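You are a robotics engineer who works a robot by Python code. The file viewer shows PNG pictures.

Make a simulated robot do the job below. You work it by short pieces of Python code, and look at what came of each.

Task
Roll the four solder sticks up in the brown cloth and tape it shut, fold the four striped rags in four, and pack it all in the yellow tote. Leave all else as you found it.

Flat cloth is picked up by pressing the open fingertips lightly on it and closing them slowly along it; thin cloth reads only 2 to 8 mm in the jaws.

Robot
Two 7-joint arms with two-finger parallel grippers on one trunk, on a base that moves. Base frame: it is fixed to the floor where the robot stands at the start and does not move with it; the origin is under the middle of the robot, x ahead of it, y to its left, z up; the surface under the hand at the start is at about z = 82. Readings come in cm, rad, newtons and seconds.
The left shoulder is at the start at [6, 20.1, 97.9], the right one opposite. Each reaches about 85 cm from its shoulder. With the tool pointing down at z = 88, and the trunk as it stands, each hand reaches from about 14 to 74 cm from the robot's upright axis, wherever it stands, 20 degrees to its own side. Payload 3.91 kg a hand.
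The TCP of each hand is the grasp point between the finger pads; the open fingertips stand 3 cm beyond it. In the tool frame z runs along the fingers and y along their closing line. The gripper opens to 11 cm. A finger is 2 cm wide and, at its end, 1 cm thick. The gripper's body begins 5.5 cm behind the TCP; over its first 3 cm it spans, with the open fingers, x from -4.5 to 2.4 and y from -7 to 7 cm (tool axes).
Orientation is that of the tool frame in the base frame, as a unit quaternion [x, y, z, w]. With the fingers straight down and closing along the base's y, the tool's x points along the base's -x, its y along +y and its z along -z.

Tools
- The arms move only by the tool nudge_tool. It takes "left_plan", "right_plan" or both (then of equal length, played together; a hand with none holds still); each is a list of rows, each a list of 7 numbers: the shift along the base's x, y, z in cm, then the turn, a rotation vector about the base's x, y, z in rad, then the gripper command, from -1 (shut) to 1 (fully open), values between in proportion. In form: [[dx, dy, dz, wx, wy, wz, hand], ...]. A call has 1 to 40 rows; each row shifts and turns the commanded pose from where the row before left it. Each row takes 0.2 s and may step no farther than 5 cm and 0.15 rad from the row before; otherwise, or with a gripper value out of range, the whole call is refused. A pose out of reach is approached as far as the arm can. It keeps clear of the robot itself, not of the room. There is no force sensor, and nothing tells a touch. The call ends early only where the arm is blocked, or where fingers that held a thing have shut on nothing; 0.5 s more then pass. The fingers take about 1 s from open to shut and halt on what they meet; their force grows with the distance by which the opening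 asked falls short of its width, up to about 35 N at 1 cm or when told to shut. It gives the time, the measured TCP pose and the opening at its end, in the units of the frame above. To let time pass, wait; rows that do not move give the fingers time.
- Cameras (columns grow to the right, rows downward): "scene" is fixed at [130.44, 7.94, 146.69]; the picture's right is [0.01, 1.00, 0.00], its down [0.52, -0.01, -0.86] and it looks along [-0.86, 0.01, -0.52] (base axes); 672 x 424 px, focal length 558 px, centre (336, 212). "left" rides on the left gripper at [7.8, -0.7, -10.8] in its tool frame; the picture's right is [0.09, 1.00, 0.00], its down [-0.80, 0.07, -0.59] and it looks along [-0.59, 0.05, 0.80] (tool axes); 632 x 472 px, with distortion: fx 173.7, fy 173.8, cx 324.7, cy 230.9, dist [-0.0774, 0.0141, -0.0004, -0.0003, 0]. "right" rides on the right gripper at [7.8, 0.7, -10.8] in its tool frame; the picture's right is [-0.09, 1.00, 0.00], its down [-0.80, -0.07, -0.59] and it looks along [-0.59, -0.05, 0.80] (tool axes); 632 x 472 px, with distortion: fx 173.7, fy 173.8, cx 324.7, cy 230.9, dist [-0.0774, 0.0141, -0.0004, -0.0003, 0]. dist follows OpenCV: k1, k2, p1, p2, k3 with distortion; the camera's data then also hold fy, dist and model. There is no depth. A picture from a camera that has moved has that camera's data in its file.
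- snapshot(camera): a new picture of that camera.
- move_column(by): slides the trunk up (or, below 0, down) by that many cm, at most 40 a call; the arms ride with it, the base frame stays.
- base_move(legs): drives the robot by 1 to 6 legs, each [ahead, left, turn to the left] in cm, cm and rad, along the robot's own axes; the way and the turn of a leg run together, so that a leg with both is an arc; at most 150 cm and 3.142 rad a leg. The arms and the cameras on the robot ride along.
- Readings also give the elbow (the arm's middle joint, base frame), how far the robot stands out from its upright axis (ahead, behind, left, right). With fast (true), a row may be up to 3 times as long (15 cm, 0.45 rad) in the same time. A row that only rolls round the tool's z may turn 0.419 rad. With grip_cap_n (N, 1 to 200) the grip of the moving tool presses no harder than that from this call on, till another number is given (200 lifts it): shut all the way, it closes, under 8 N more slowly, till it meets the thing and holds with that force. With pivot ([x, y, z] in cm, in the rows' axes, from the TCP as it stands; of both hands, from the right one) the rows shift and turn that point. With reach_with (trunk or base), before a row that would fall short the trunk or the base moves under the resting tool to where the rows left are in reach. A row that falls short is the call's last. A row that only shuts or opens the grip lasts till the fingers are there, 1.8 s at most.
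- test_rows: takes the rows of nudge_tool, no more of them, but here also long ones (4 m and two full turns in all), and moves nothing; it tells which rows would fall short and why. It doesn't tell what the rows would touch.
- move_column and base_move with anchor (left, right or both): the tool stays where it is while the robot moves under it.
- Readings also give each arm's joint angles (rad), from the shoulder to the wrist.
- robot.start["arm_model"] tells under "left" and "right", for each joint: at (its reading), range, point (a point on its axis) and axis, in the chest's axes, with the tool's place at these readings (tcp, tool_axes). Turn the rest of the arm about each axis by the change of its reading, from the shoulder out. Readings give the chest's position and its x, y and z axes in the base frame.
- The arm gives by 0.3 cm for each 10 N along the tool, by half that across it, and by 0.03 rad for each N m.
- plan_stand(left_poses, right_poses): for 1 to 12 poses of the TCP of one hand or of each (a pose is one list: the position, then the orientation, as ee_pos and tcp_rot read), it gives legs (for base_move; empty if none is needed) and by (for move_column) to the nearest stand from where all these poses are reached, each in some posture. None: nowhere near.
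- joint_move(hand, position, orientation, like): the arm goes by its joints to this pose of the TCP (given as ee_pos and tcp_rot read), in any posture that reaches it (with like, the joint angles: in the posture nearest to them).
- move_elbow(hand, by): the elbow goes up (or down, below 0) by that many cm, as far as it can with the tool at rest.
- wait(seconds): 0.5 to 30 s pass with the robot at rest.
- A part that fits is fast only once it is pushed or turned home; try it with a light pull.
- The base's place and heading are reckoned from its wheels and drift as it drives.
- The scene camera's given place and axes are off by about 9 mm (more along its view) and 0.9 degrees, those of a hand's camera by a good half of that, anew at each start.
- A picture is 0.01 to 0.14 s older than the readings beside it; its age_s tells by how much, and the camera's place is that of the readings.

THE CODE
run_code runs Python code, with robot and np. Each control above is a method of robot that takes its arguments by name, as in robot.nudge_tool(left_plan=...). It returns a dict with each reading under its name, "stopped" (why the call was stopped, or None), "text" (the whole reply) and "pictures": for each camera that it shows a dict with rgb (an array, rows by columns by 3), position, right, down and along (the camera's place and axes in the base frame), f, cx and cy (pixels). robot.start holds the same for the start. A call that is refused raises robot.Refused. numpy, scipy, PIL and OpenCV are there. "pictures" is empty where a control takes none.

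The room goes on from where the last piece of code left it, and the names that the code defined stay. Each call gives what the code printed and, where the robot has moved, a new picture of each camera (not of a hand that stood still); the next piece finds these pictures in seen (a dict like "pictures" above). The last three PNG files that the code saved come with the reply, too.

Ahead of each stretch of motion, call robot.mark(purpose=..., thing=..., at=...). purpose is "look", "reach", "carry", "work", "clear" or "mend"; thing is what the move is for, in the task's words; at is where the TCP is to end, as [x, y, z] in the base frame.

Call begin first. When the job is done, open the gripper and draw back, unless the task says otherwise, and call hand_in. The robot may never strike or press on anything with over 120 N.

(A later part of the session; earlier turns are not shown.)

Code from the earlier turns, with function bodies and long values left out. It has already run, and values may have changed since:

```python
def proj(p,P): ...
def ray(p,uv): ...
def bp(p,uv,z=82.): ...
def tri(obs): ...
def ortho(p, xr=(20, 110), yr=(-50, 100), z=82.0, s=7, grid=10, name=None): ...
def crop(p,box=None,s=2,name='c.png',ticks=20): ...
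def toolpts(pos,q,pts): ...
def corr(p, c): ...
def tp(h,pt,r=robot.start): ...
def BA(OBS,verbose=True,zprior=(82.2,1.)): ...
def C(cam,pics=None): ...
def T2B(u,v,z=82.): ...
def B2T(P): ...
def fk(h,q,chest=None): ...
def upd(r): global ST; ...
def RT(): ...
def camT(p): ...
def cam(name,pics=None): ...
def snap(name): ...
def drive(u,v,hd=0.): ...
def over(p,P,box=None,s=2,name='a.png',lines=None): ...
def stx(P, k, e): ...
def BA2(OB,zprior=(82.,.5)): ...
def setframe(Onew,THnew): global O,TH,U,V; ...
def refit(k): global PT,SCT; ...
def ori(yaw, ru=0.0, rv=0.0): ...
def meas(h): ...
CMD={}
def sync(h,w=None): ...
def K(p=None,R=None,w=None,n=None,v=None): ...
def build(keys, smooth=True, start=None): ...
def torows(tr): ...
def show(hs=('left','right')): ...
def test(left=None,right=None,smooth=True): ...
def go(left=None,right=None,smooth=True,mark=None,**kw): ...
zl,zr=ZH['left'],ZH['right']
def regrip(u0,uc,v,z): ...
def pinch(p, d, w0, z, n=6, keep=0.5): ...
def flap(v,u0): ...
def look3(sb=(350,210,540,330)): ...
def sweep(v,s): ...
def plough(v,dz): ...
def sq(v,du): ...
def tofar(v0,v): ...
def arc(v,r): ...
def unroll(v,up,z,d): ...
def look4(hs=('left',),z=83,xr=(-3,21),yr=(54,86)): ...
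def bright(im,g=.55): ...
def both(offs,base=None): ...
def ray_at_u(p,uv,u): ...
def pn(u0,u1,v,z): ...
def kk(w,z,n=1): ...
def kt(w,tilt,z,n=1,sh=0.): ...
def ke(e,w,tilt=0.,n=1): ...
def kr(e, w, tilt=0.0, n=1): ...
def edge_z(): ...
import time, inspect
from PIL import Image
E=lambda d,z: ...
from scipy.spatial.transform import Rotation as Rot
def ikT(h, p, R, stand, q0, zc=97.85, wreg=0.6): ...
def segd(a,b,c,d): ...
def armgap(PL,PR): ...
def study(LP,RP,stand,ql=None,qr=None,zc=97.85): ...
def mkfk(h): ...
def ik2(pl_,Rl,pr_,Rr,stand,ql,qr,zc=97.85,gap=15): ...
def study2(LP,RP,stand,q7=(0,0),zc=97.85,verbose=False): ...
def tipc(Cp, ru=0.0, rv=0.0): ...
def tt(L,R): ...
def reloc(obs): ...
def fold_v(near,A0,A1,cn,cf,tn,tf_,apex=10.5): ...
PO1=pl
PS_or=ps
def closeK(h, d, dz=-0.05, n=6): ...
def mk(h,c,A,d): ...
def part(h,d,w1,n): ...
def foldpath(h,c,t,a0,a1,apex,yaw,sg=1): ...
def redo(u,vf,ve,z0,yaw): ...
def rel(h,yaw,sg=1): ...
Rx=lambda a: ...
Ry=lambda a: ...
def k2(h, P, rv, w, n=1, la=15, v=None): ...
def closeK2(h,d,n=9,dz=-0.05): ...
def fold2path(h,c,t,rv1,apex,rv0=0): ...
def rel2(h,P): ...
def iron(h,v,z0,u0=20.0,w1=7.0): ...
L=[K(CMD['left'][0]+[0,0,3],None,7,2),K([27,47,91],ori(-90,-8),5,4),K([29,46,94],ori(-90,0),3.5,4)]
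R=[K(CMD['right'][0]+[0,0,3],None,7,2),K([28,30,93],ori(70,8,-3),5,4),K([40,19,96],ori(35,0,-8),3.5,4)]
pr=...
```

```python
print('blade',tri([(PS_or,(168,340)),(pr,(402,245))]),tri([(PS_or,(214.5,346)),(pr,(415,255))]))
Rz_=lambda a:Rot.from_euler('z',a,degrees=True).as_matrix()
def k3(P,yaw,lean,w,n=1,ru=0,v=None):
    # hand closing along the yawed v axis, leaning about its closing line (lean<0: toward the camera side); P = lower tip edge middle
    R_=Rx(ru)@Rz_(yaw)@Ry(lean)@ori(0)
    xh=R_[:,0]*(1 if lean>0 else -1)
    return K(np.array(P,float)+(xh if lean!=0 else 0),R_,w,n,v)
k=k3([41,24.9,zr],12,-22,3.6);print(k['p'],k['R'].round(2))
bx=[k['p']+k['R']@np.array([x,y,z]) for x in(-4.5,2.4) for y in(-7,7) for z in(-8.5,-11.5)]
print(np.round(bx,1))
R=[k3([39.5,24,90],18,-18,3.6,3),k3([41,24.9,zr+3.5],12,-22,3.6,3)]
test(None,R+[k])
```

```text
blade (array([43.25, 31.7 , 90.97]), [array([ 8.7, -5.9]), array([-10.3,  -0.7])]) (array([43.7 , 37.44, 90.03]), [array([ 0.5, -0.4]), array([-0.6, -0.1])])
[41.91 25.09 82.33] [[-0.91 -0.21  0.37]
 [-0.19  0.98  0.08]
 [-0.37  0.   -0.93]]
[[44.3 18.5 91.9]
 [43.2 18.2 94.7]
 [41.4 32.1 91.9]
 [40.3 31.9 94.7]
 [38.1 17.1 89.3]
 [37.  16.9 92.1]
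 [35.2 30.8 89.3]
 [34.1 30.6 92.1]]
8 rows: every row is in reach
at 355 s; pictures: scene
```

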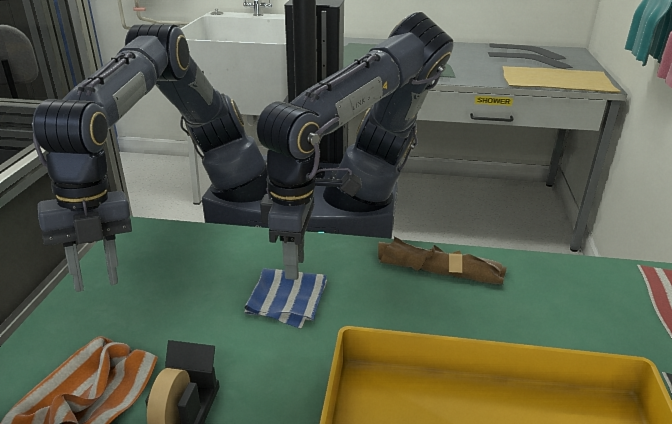

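```python
R=[k3([39.5,23.8,90],18,-18,3.6,3),k3([40.7,24.9,zr+3.8],12,-22,3.6,3)]
go(None,R,mark=('reach','orange striped rag','right'));show(('right',))
pr=snap('right');ps=snap('scene')
crop(pr,(230,110,400,260),7,'a.png',10);crop(ps,(60,300,230,424),7,'c.png',10)
```

```text
right tip [41.51 24.91 86.25] err [-0.09 -0.18  0.12] rot err [-0.13  0.42 -0.05] w 3.49 elbow [  4.  20. 121.] q [-0.44  0.91 -0.48  1.19  0.09  0.76 -0.14]
at 356 s; pictures: scene, right, a.png, c.png
```

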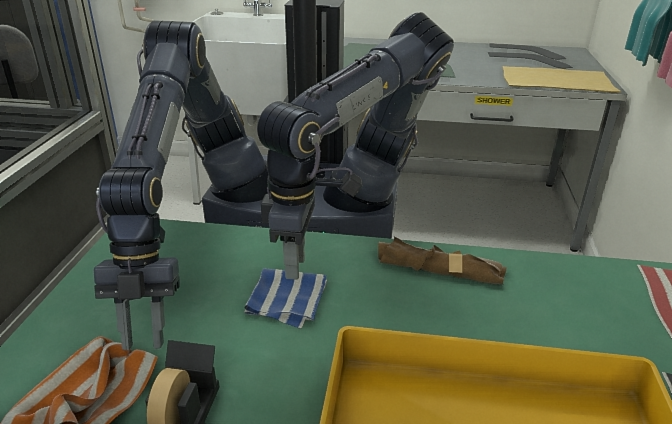

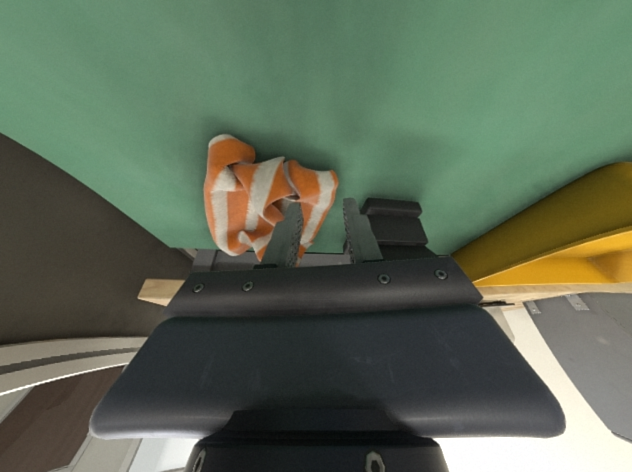

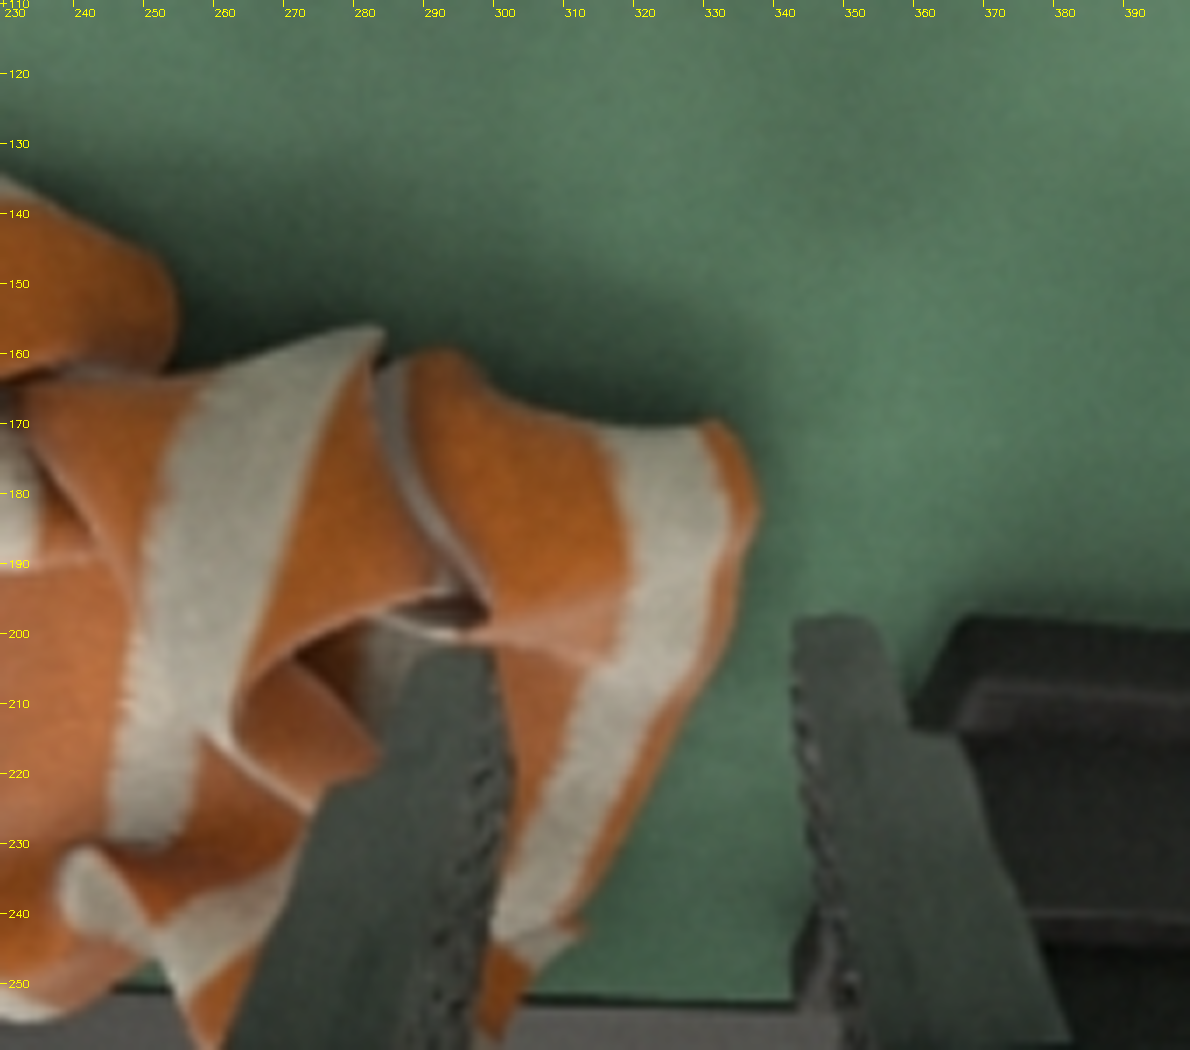

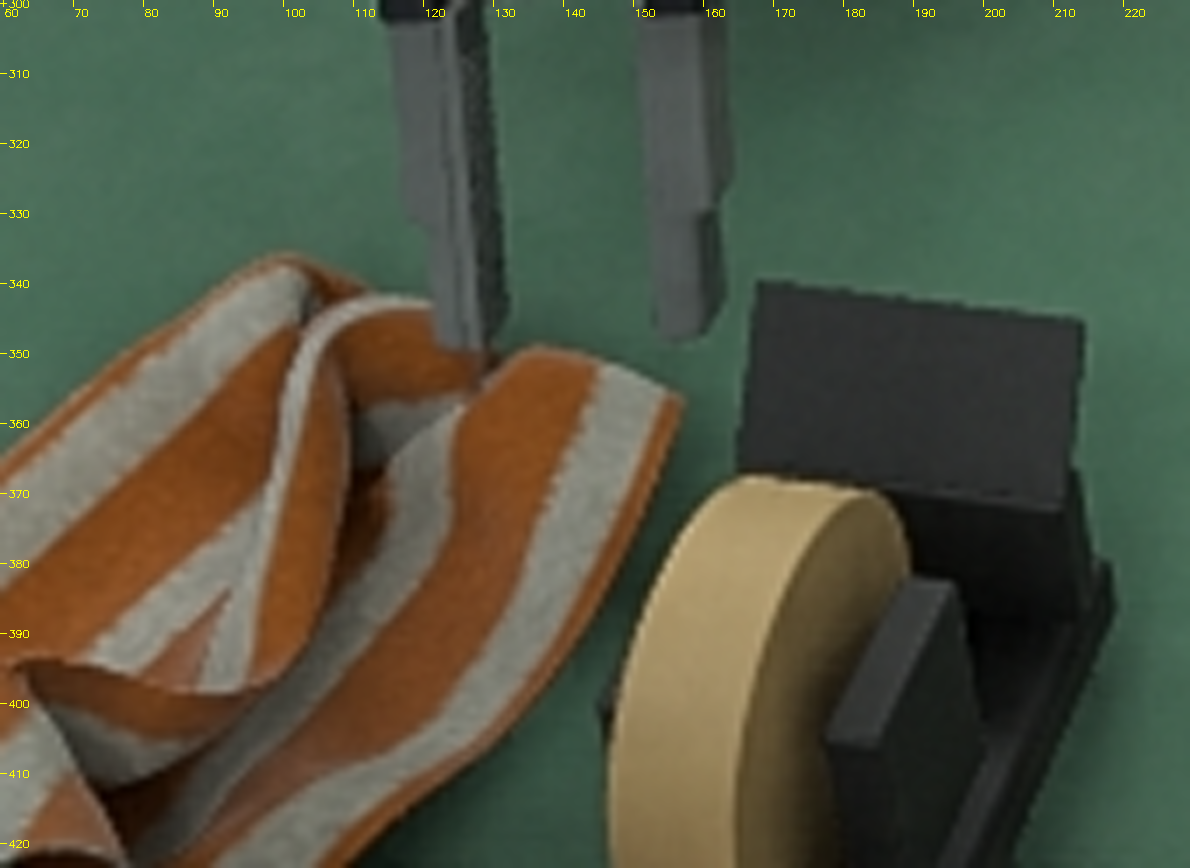

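```python
R=[k3([41.0,25.1,zr+0.15],12,-22,3.6,4)]
go(None,R,mark=('reach','orange striped rag','right'));show(('right',))
d=-CMD['right'][1][:,1]
p=CMD['right'][0]
go(None,[K(p+d*0.6,None,0.0,8),K(None,None,0.0,1)],smooth=False);show(('right',))
pr=snap('right');ps=snap('scene')
crop(pr,(230,130,400,270),7,'a.png',10);crop(ps,(60,300,230,424),7,'c.png',10)
```

```text
right tip [41.85 25.15 82.56] err [-0.06 -0.14  0.08] rot err [-0.11  0.31 -0.05] w 3.49 elbow [  6.  21. 120.] q [-0.41  0.97 -0.47  1.21  0.1   0.69 -0.15]
right tip [41.9  24.61 82.58] err [-0.14 -0.1   0.1 ] rot err [-0.09  0.2  -0.05] w 0.31 elbow [  6.  20. 120.] q [-0.4   0.96 -0.46  1.21  0.1   0.69 -0.16]
at 361 s; pictures: scene, right, a.png, c.png
```

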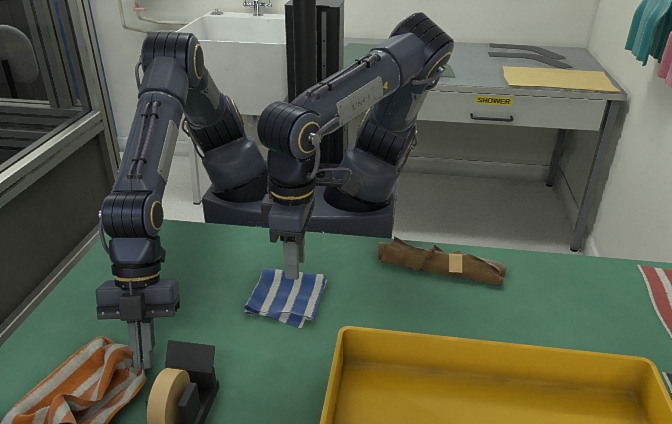

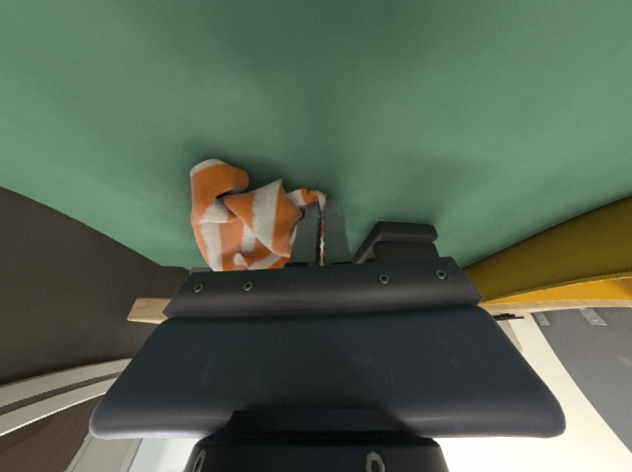

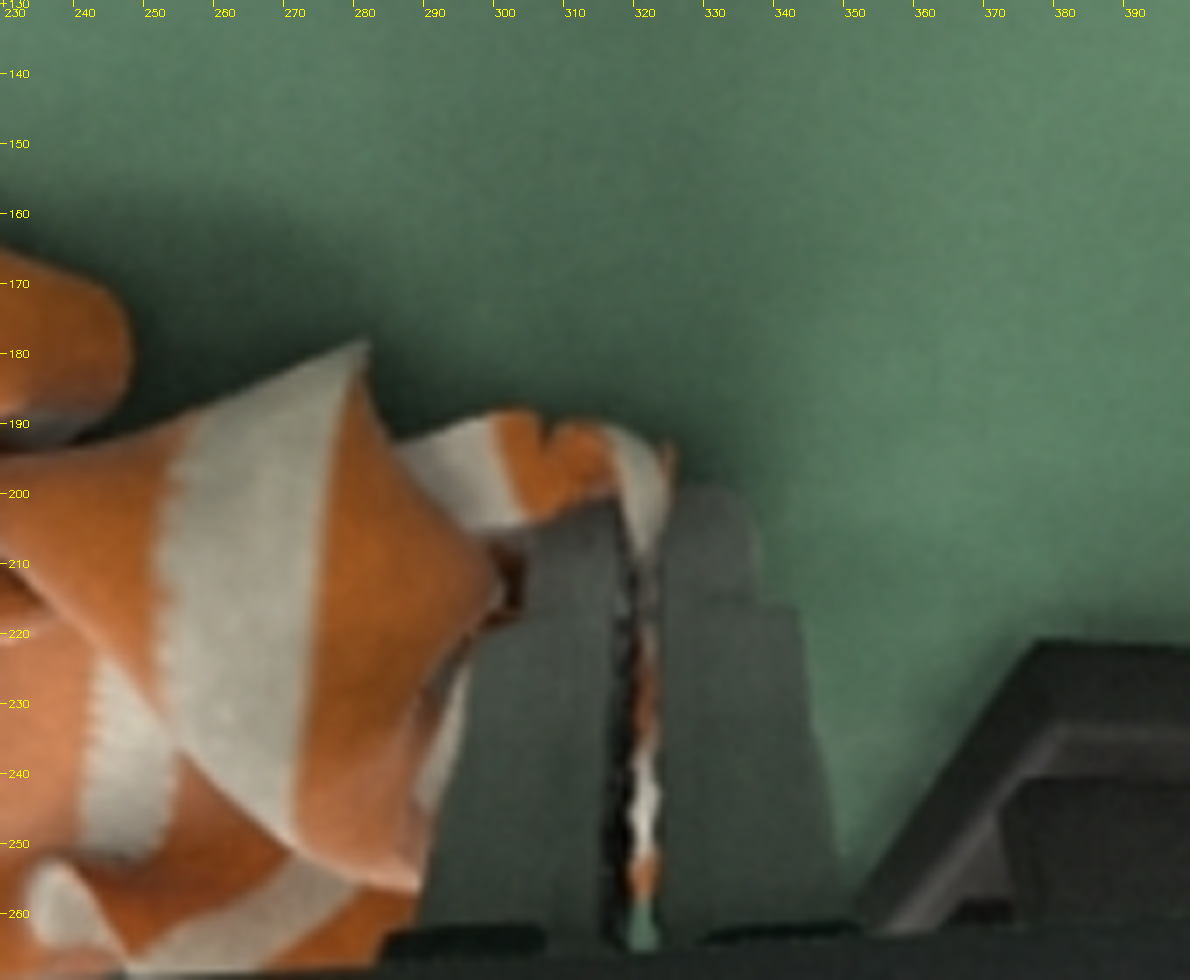

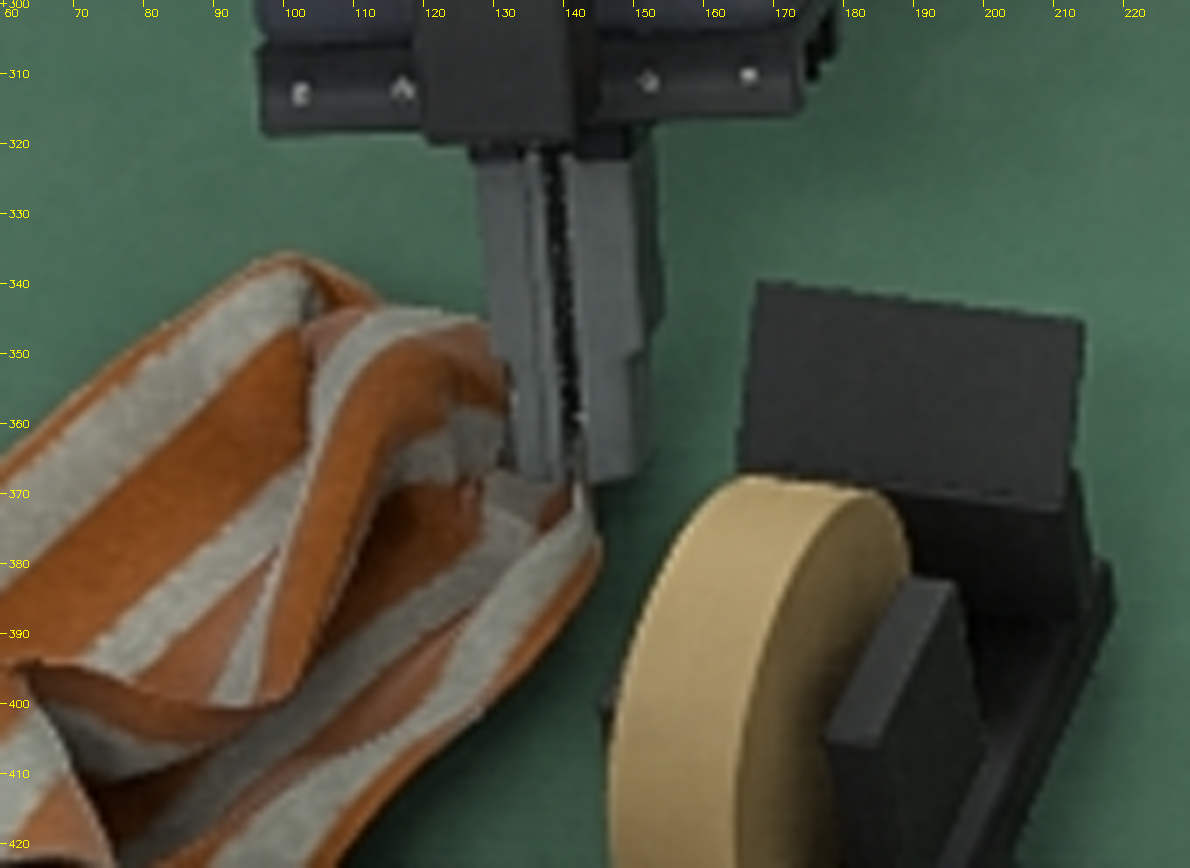

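```python
R=[k3([39,22.5,90],12,-22,0,3),k3([31,20,104],12,-28,0,5),k3([20,20,113],12,-35,0,5)]
L=[K([28,47,95],ori(-90,-10),3.5,3),K([24,45,97],ori(-90,-30),3.5,5),K([21,42,98],ori(-90,-50),3.5,5)]
if test(L,R):
    go(L,R,mark=('carry','orange striped rag','right'));show()
    pr=snap('right');pl=snap('left');ps=snap('scene')
    crop(ps,(60,60,300,320),4,'c.png',20)
    Image.fromarray(pl['rgb']).resize((1264,944),Image.LANCZOS).save('b.png')
```

```text
14 rows: every row is in reach
left tip [20.99 41.9  98.07] err [-0.01 -0.1   0.07] rot err [-0.11 -0.03  0.02] w 3.42 elbow [ -5.  74. 123.] q [ 0.47  0.49  0.72  1.7   0.24  0.98 -1.52]
right tip [ 20.63  20.05 113.69] err [-0.17 -0.12  0.11] rot err [-0.02  0.2   0.06] w 0.31 elbow [-21.   4. 129.] q [-1.01 -0.05 -0.54  1.64 -0.49  1.11  0.26]
at 364 s; pictures: scene, right, left, c.png, b.png
```

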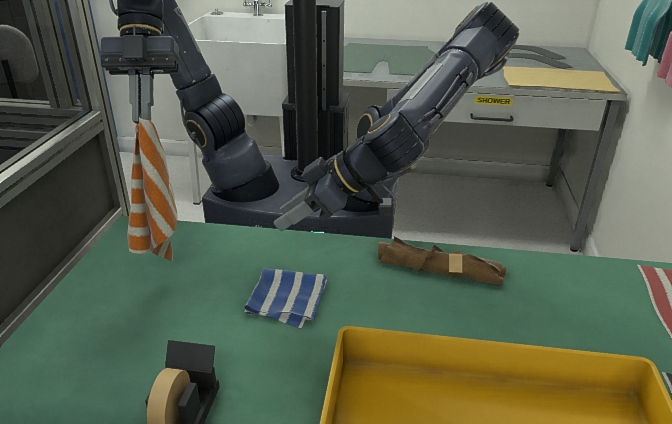

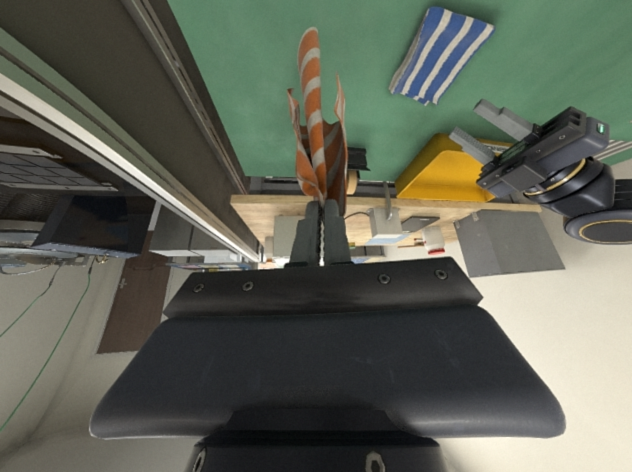

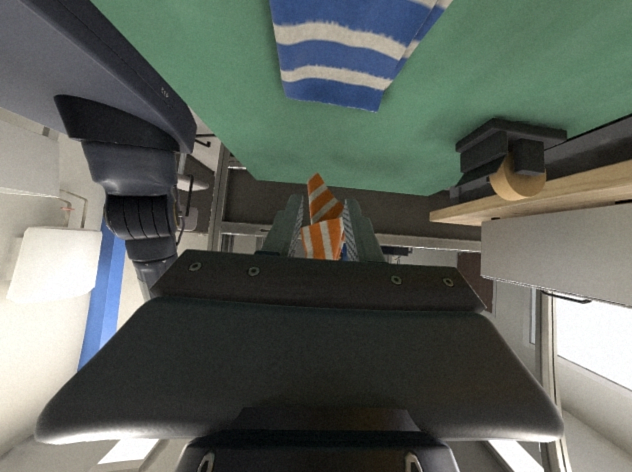

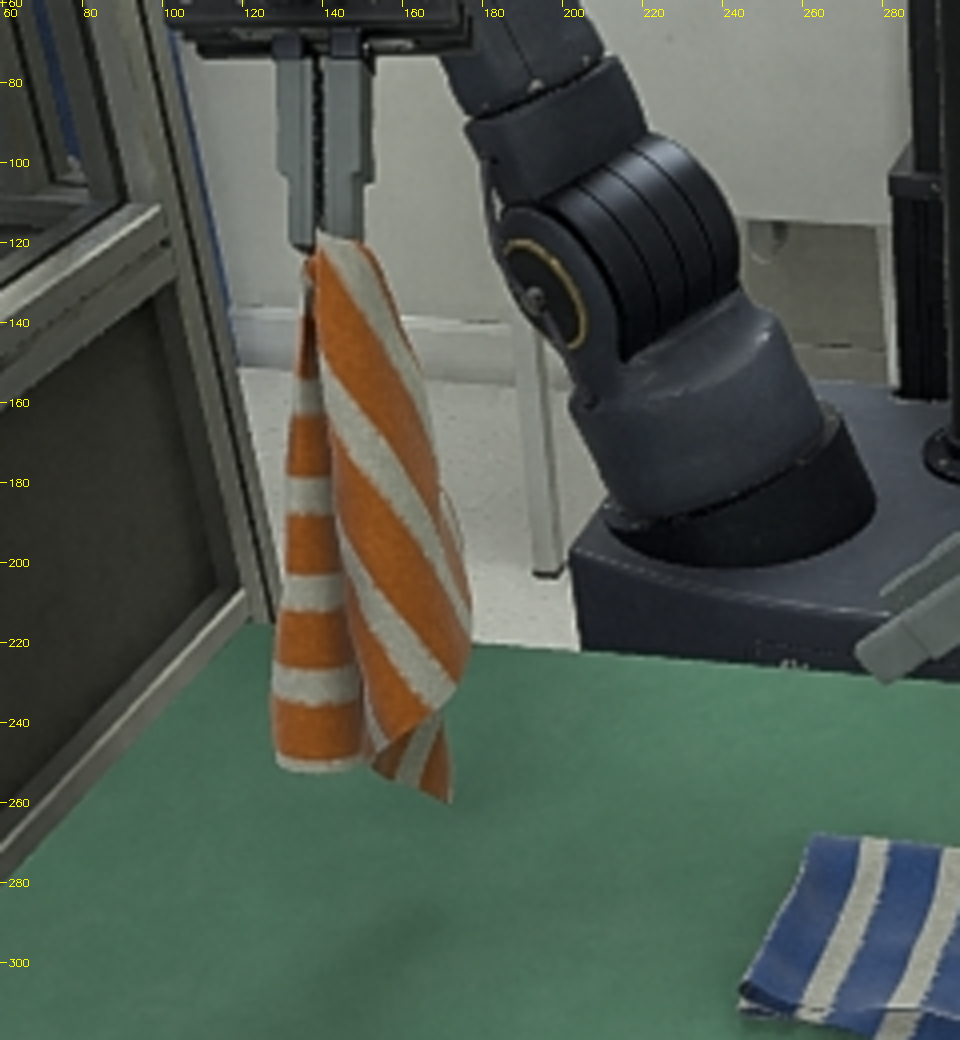

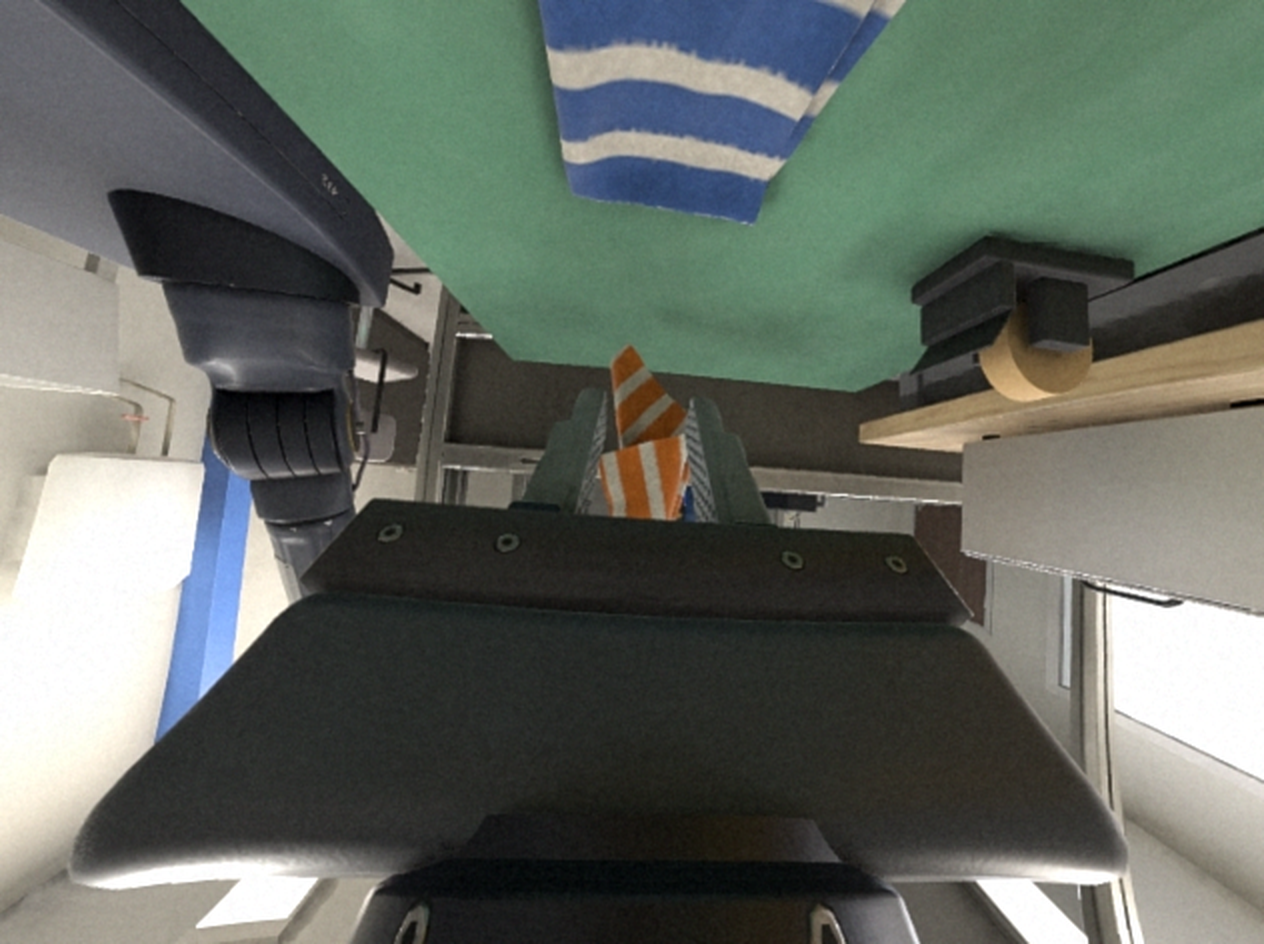

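```python
crop(pr,(265,15,375,225),5,'a.png',10);crop(pl,(280,160,360,270),9,'b.png',10);crop(ps,(110,105,195,270),7,'c.png',10)
```

```text
at 364 s; pictures: a.png, b.png, c.png
```

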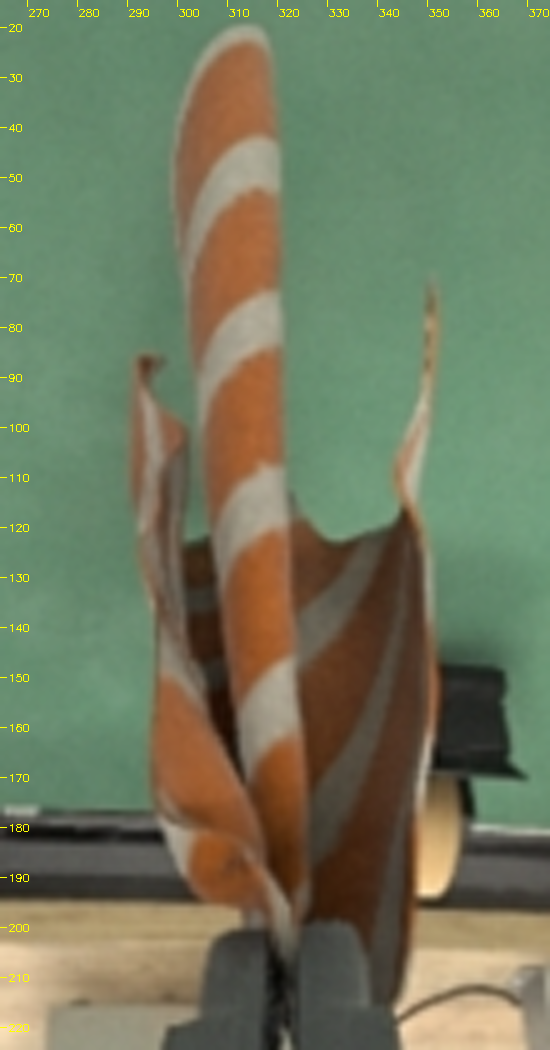

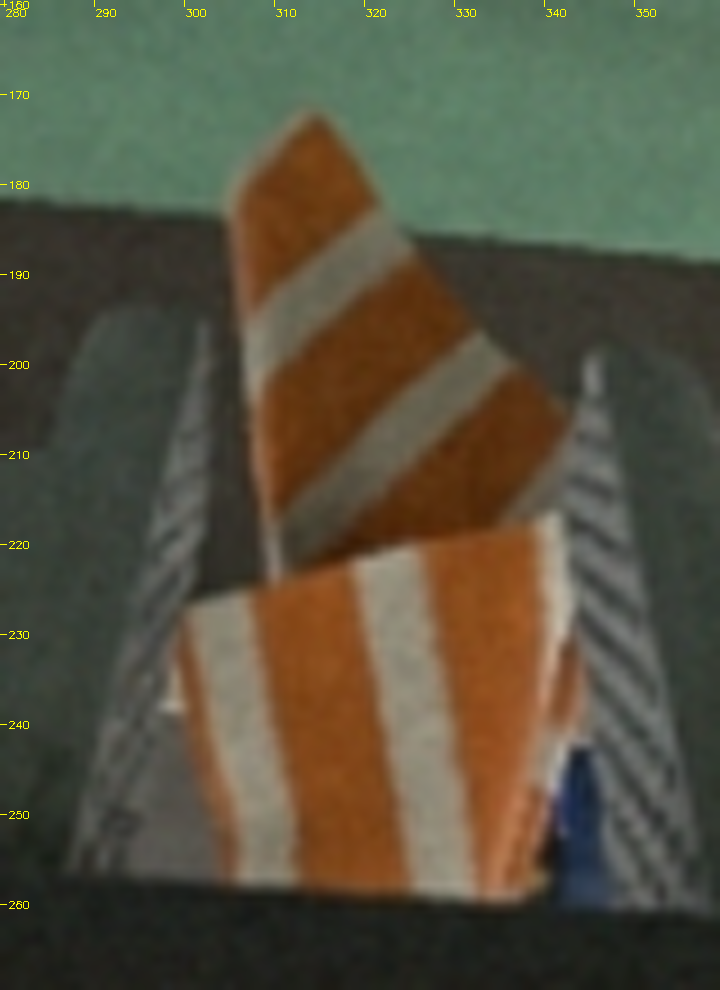

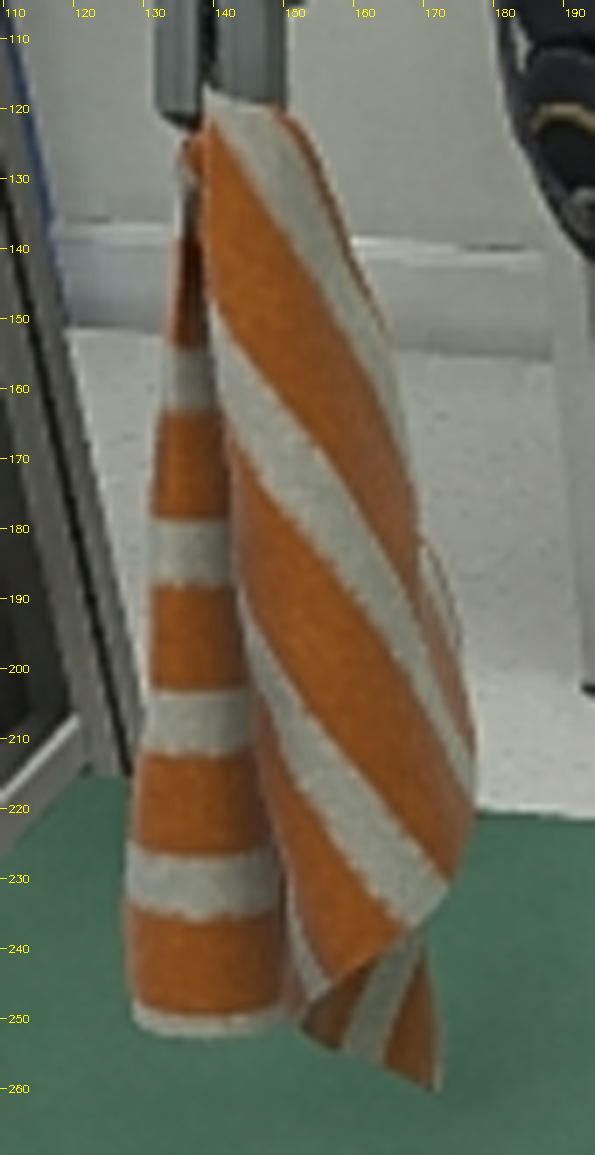

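```python
print('FL',tri([(pl,(299,228.5)),(pr,(351,70.5))]));FL=tri([(pl,(299,228.5)),(pr,(351,70.5))])[0];print(proj(ps,FL))
print('FR',tri([(pl,(314.5,171.5)),(ps,(172.3,260.5))]));print(proj(pr,tri([(pl,(314.5,171.5)),(ps,(172.3,260.5))])[0]))
for nm,a,b in (('w3',(339,217),(173.5,230.5)),('w2',(327,220),(177.5,218)),('w2b',(319,222),(177.5,208))):
    P=tri([(pl,a),(ps,b)]);print(nm,P,proj(pr,P[0]))
print('edge up',tri([(pl,(304.5,257)),(pr,(346,112))]))
print('NR?',[bp(pr,(293,86),z).round(1) for z in(90,92,94,96,100)])
```

```text
FL (array([17.32, 23.42, 98.67]), [array([-0.4, -0.2]), array([-0.2,  1. ])])
[182.53 195.06]
FR (array([19.44, 20.42, 85.78]), [array([ 0.4, -0.6]), array([-0.2, -0.8])])
[316.95  35.23]
w3 (array([24.79, 24.42, 96.05]), [array([-0.1,  0.1]), array([0. , 0.2])]) [342.14 117.87]
w2 (array([22.49, 24.33, 96.92]), [array([-0.5,  0.8]), array([0.1, 1.1])]) [345.82 107.19]
w2b (array([20.89, 23.79, 97.6 ]), [array([-1.3,  2. ]), array([0.1, 2.7])]) [345.24  98.35]
edge up (array([ 18.63,  22.62, 103.97]), [array([-1. , -0.8]), array([-0.3,  2.9])])
NR? [array([24.4, 16.9, 90. ]), array([23.3, 17. , 92. ]), array([22.1, 17.1, 94. ]), array([21. , 17.2, 96. ]), array([ 18.7,  17.3, 100. ])]
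at 364 s; pictures: none, as the robot has not moved
```

```python
R=[k3([18,24,114],-75,-18,0,12)]
L=[K([21,40,102],ori(-90,-60),4.0,12)]
if test(L,R):
    go(L,R,mark=('carry','orange striped rag','right'));show()
    time.sleep(1.0)
    pr=snap('right');pl=snap('left');ps=snap('scene')
    crop(pr,(230,15,400,225),5,'a.png',10);crop(pl,(260,120,390,270),7,'b.png',10);crop(ps,(110,95,250,275),6,'c.png',10)
```

```text
12 rows: every row is in reach
left tip [ 20.91  39.96 102.05] err [-0.09 -0.04  0.05] rot err [-0.18 -0.02  0.08] w 4.01 elbow [ -5.  75. 123.] q [ 0.54  0.5   0.81  1.69  0.39  0.98 -1.59]
right tip [ 18.11  23.09 114.42] err [-0.14  0.01  0.11] rot err [-0.05 -0.18 -0.13] w 0.31 elbow [-12.  18. 131.] q [-1.02  0.44 -0.63  1.16 -0.39  1.8   1.66]
at 371 s; pictures: scene, right, left, a.png, b.png, c.png
```

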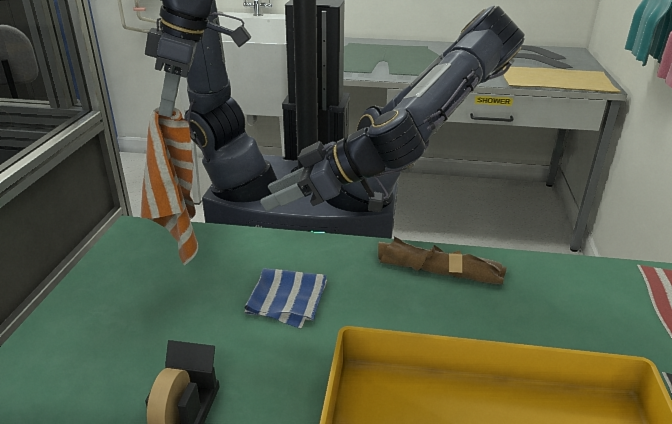

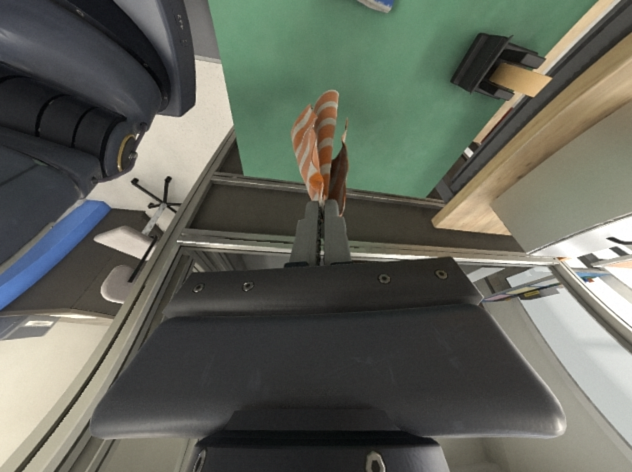

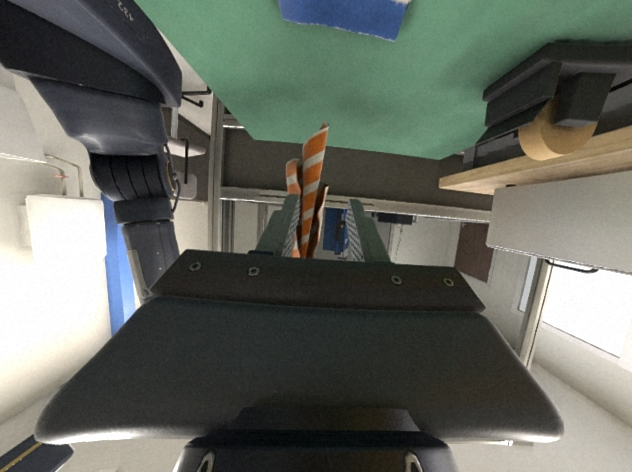

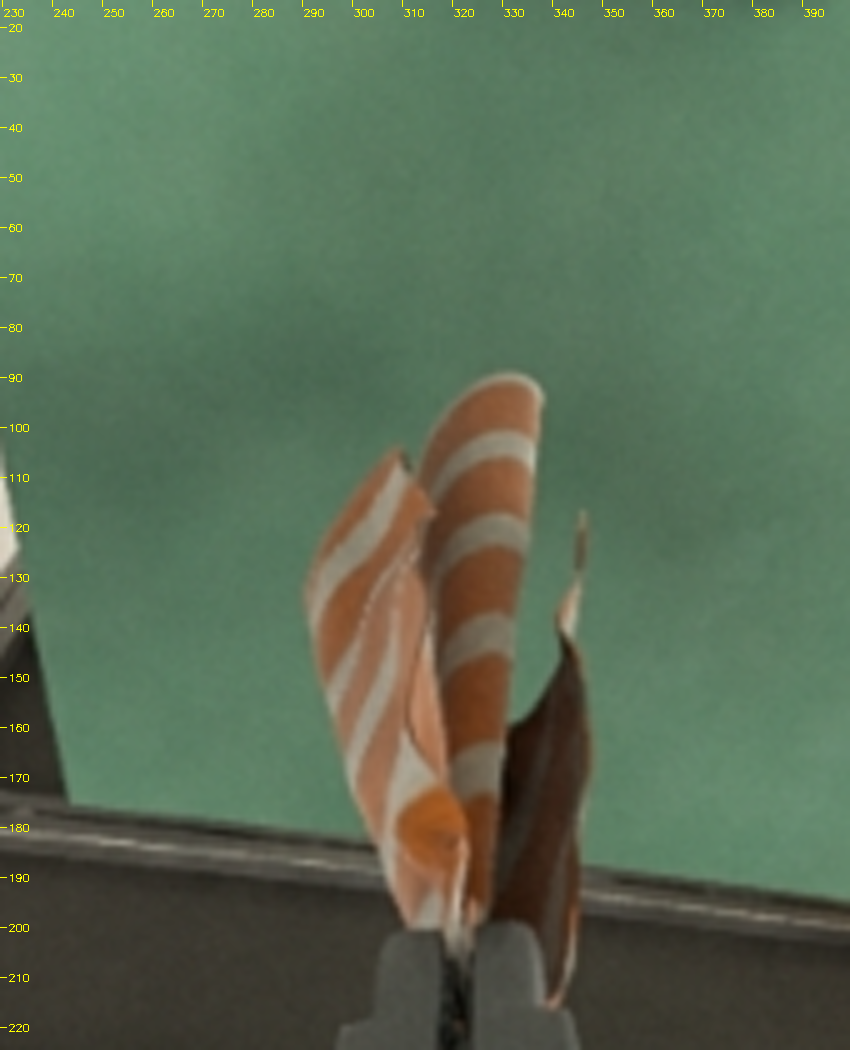

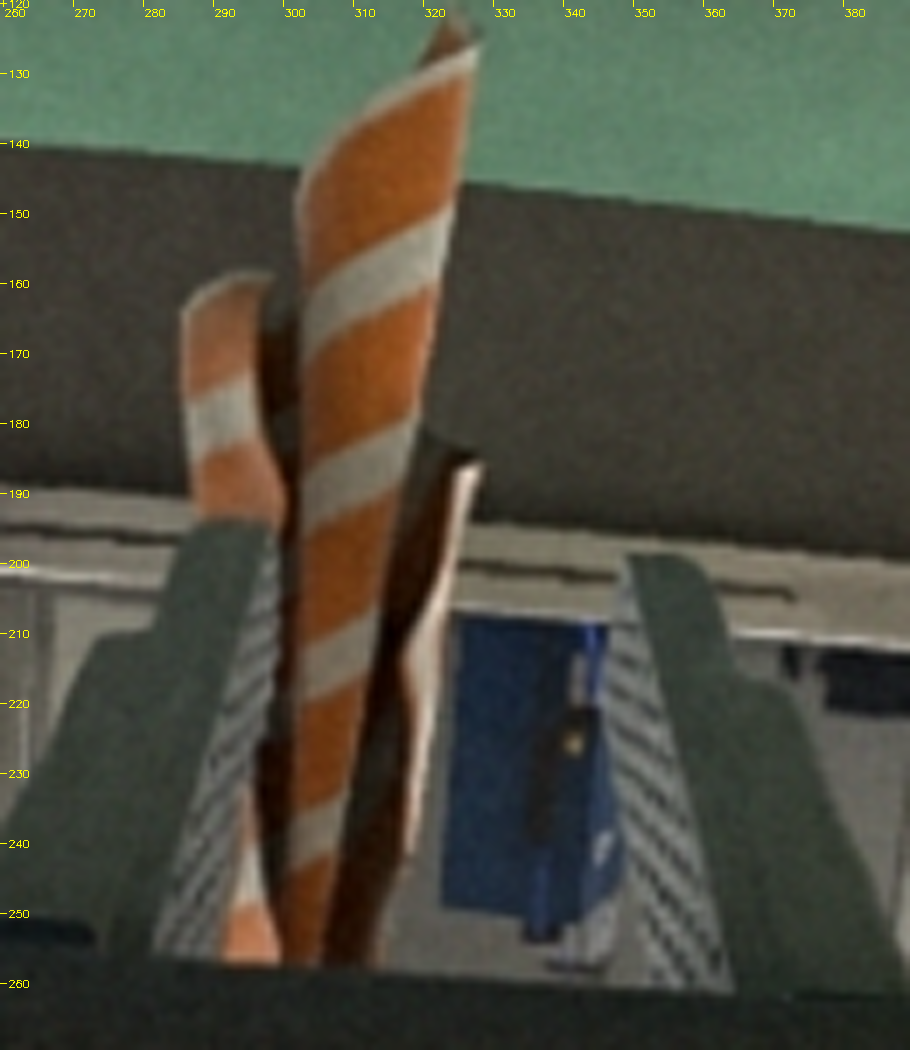

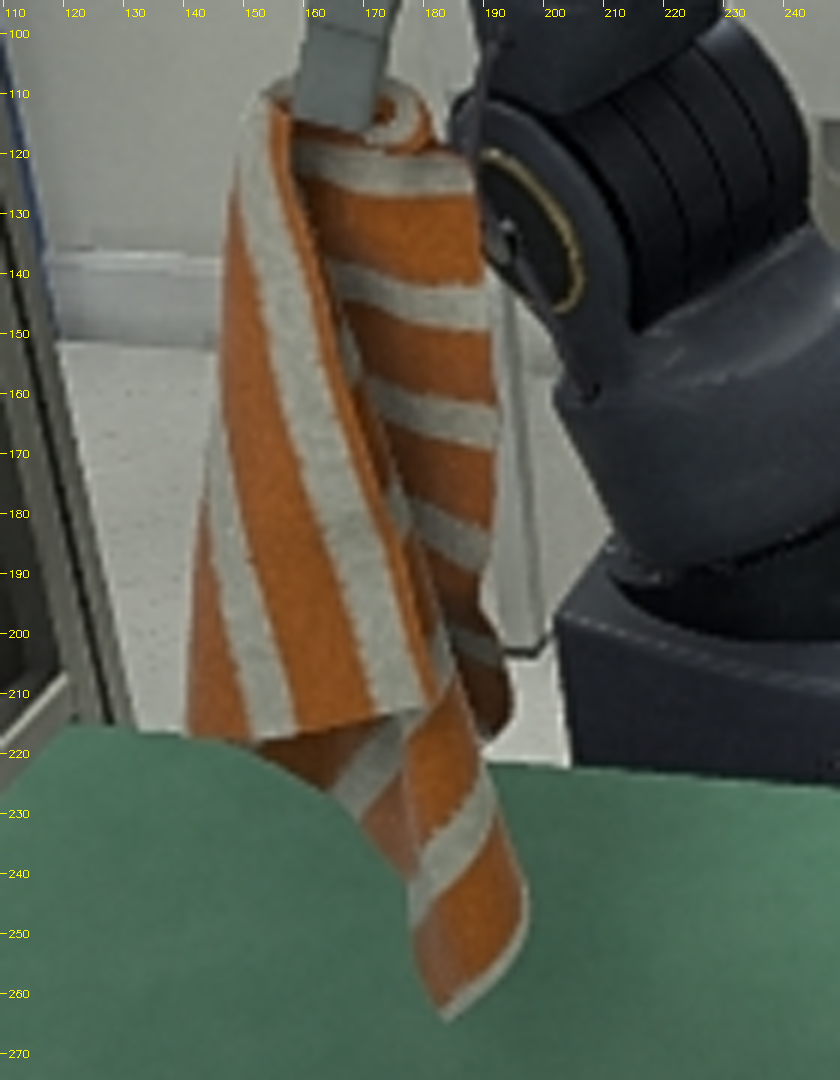

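```python
r_=tri([(pl,(328.3,185.5)),(pr,(346.3,116.5)),(ps,(182.3,211.5))]);print('FL',r_);FL=r_[0]
print('FL2',tri([(pl,(328.3,185.5)),(pr,(346.3,116.5))]))
print('w2',tri([(ps,(155,217)),(pr,(341.5,141))]),'fold',tri([(ps,(140.5,217)),(pr,(341.5,143))]))
print('edge',tri([(ps,(172.5,175)),(pl,(321,228))]))
print('flute',tri([(ps,(186.5,212)),(pl,(312,184))]),tri([(ps,(197,243)),(pl,(312,134))]))
print('FR',tri([(ps,(183.8,264.3)),(pl,(325,121.5)),(pr,(338,95))]))
```

```text
FL (array([21.85, 25.11, 97.94]), [array([-1.8,  0.4]), array([1.6, 0.6]), array([0.3, 0.9])])
FL2 (array([21.9 , 25.09, 97.8 ]), [array([-1.5, -0.4]), array([1.8, 0.4])])
w2 (array([22.21, 20.51, 96.63]), [array([2.2, 0.8]), array([0. , 2.6])]) fold (array([22.64, 19.02, 96.35]), [array([7.7, 2.8]), array([0.2, 8.4])])
edge (array([ 21.6 ,  24.31, 105.1 ]), [array([ 0.1, -1.1]), array([ 0.6, -0.8])])
flute (array([19.63, 24.85, 97.32]), [array([-0.1, -3.1]), array([ 1.8, -2.7])]) (array([18.77, 25.48, 89.69]), [array([-0.1, -0.3]), array([ 0.2, -0.3])])
FR (array([21.22, 24.11, 86.62]), [array([ 3.1, -0.8]), array([ 3. , -0.8]), array([-1.8,  3.3])])
at 371 s; pictures: none, as the robot has not moved
```

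```python
Rg=ori(-90,-66);zg=Rg[:,2];G=np.array([22.1,22.9,98.7])
L=[K(G-4.2*zg,Rg,2.4,6)]
if test(L,None):
    go(L,None,mark=('reach','orange striped rag','left'));show(('left',))
    pr=snap('right');pl=snap('left');ps=snap('scene')
    crop(pr,(280,60,400,200),7,'a.png',10);crop(pl,(260,120,390,270),7,'b.png',10);crop(ps,(130,150,270,275),6,'c.png',10)
```

```text
6 rows: every row is in reach
left tip [ 22.08  26.57 100.53] err [-0.02 -0.17  0.12] rot err [ 0.09 -0.   -0.1 ] w 2.41 elbow [  3.  71. 119.] q [ 0.25  0.74  0.81  1.66  0.39  0.66 -1.52]
at 374 s; pictures: scene, left, a.png, b.png, c.png
```

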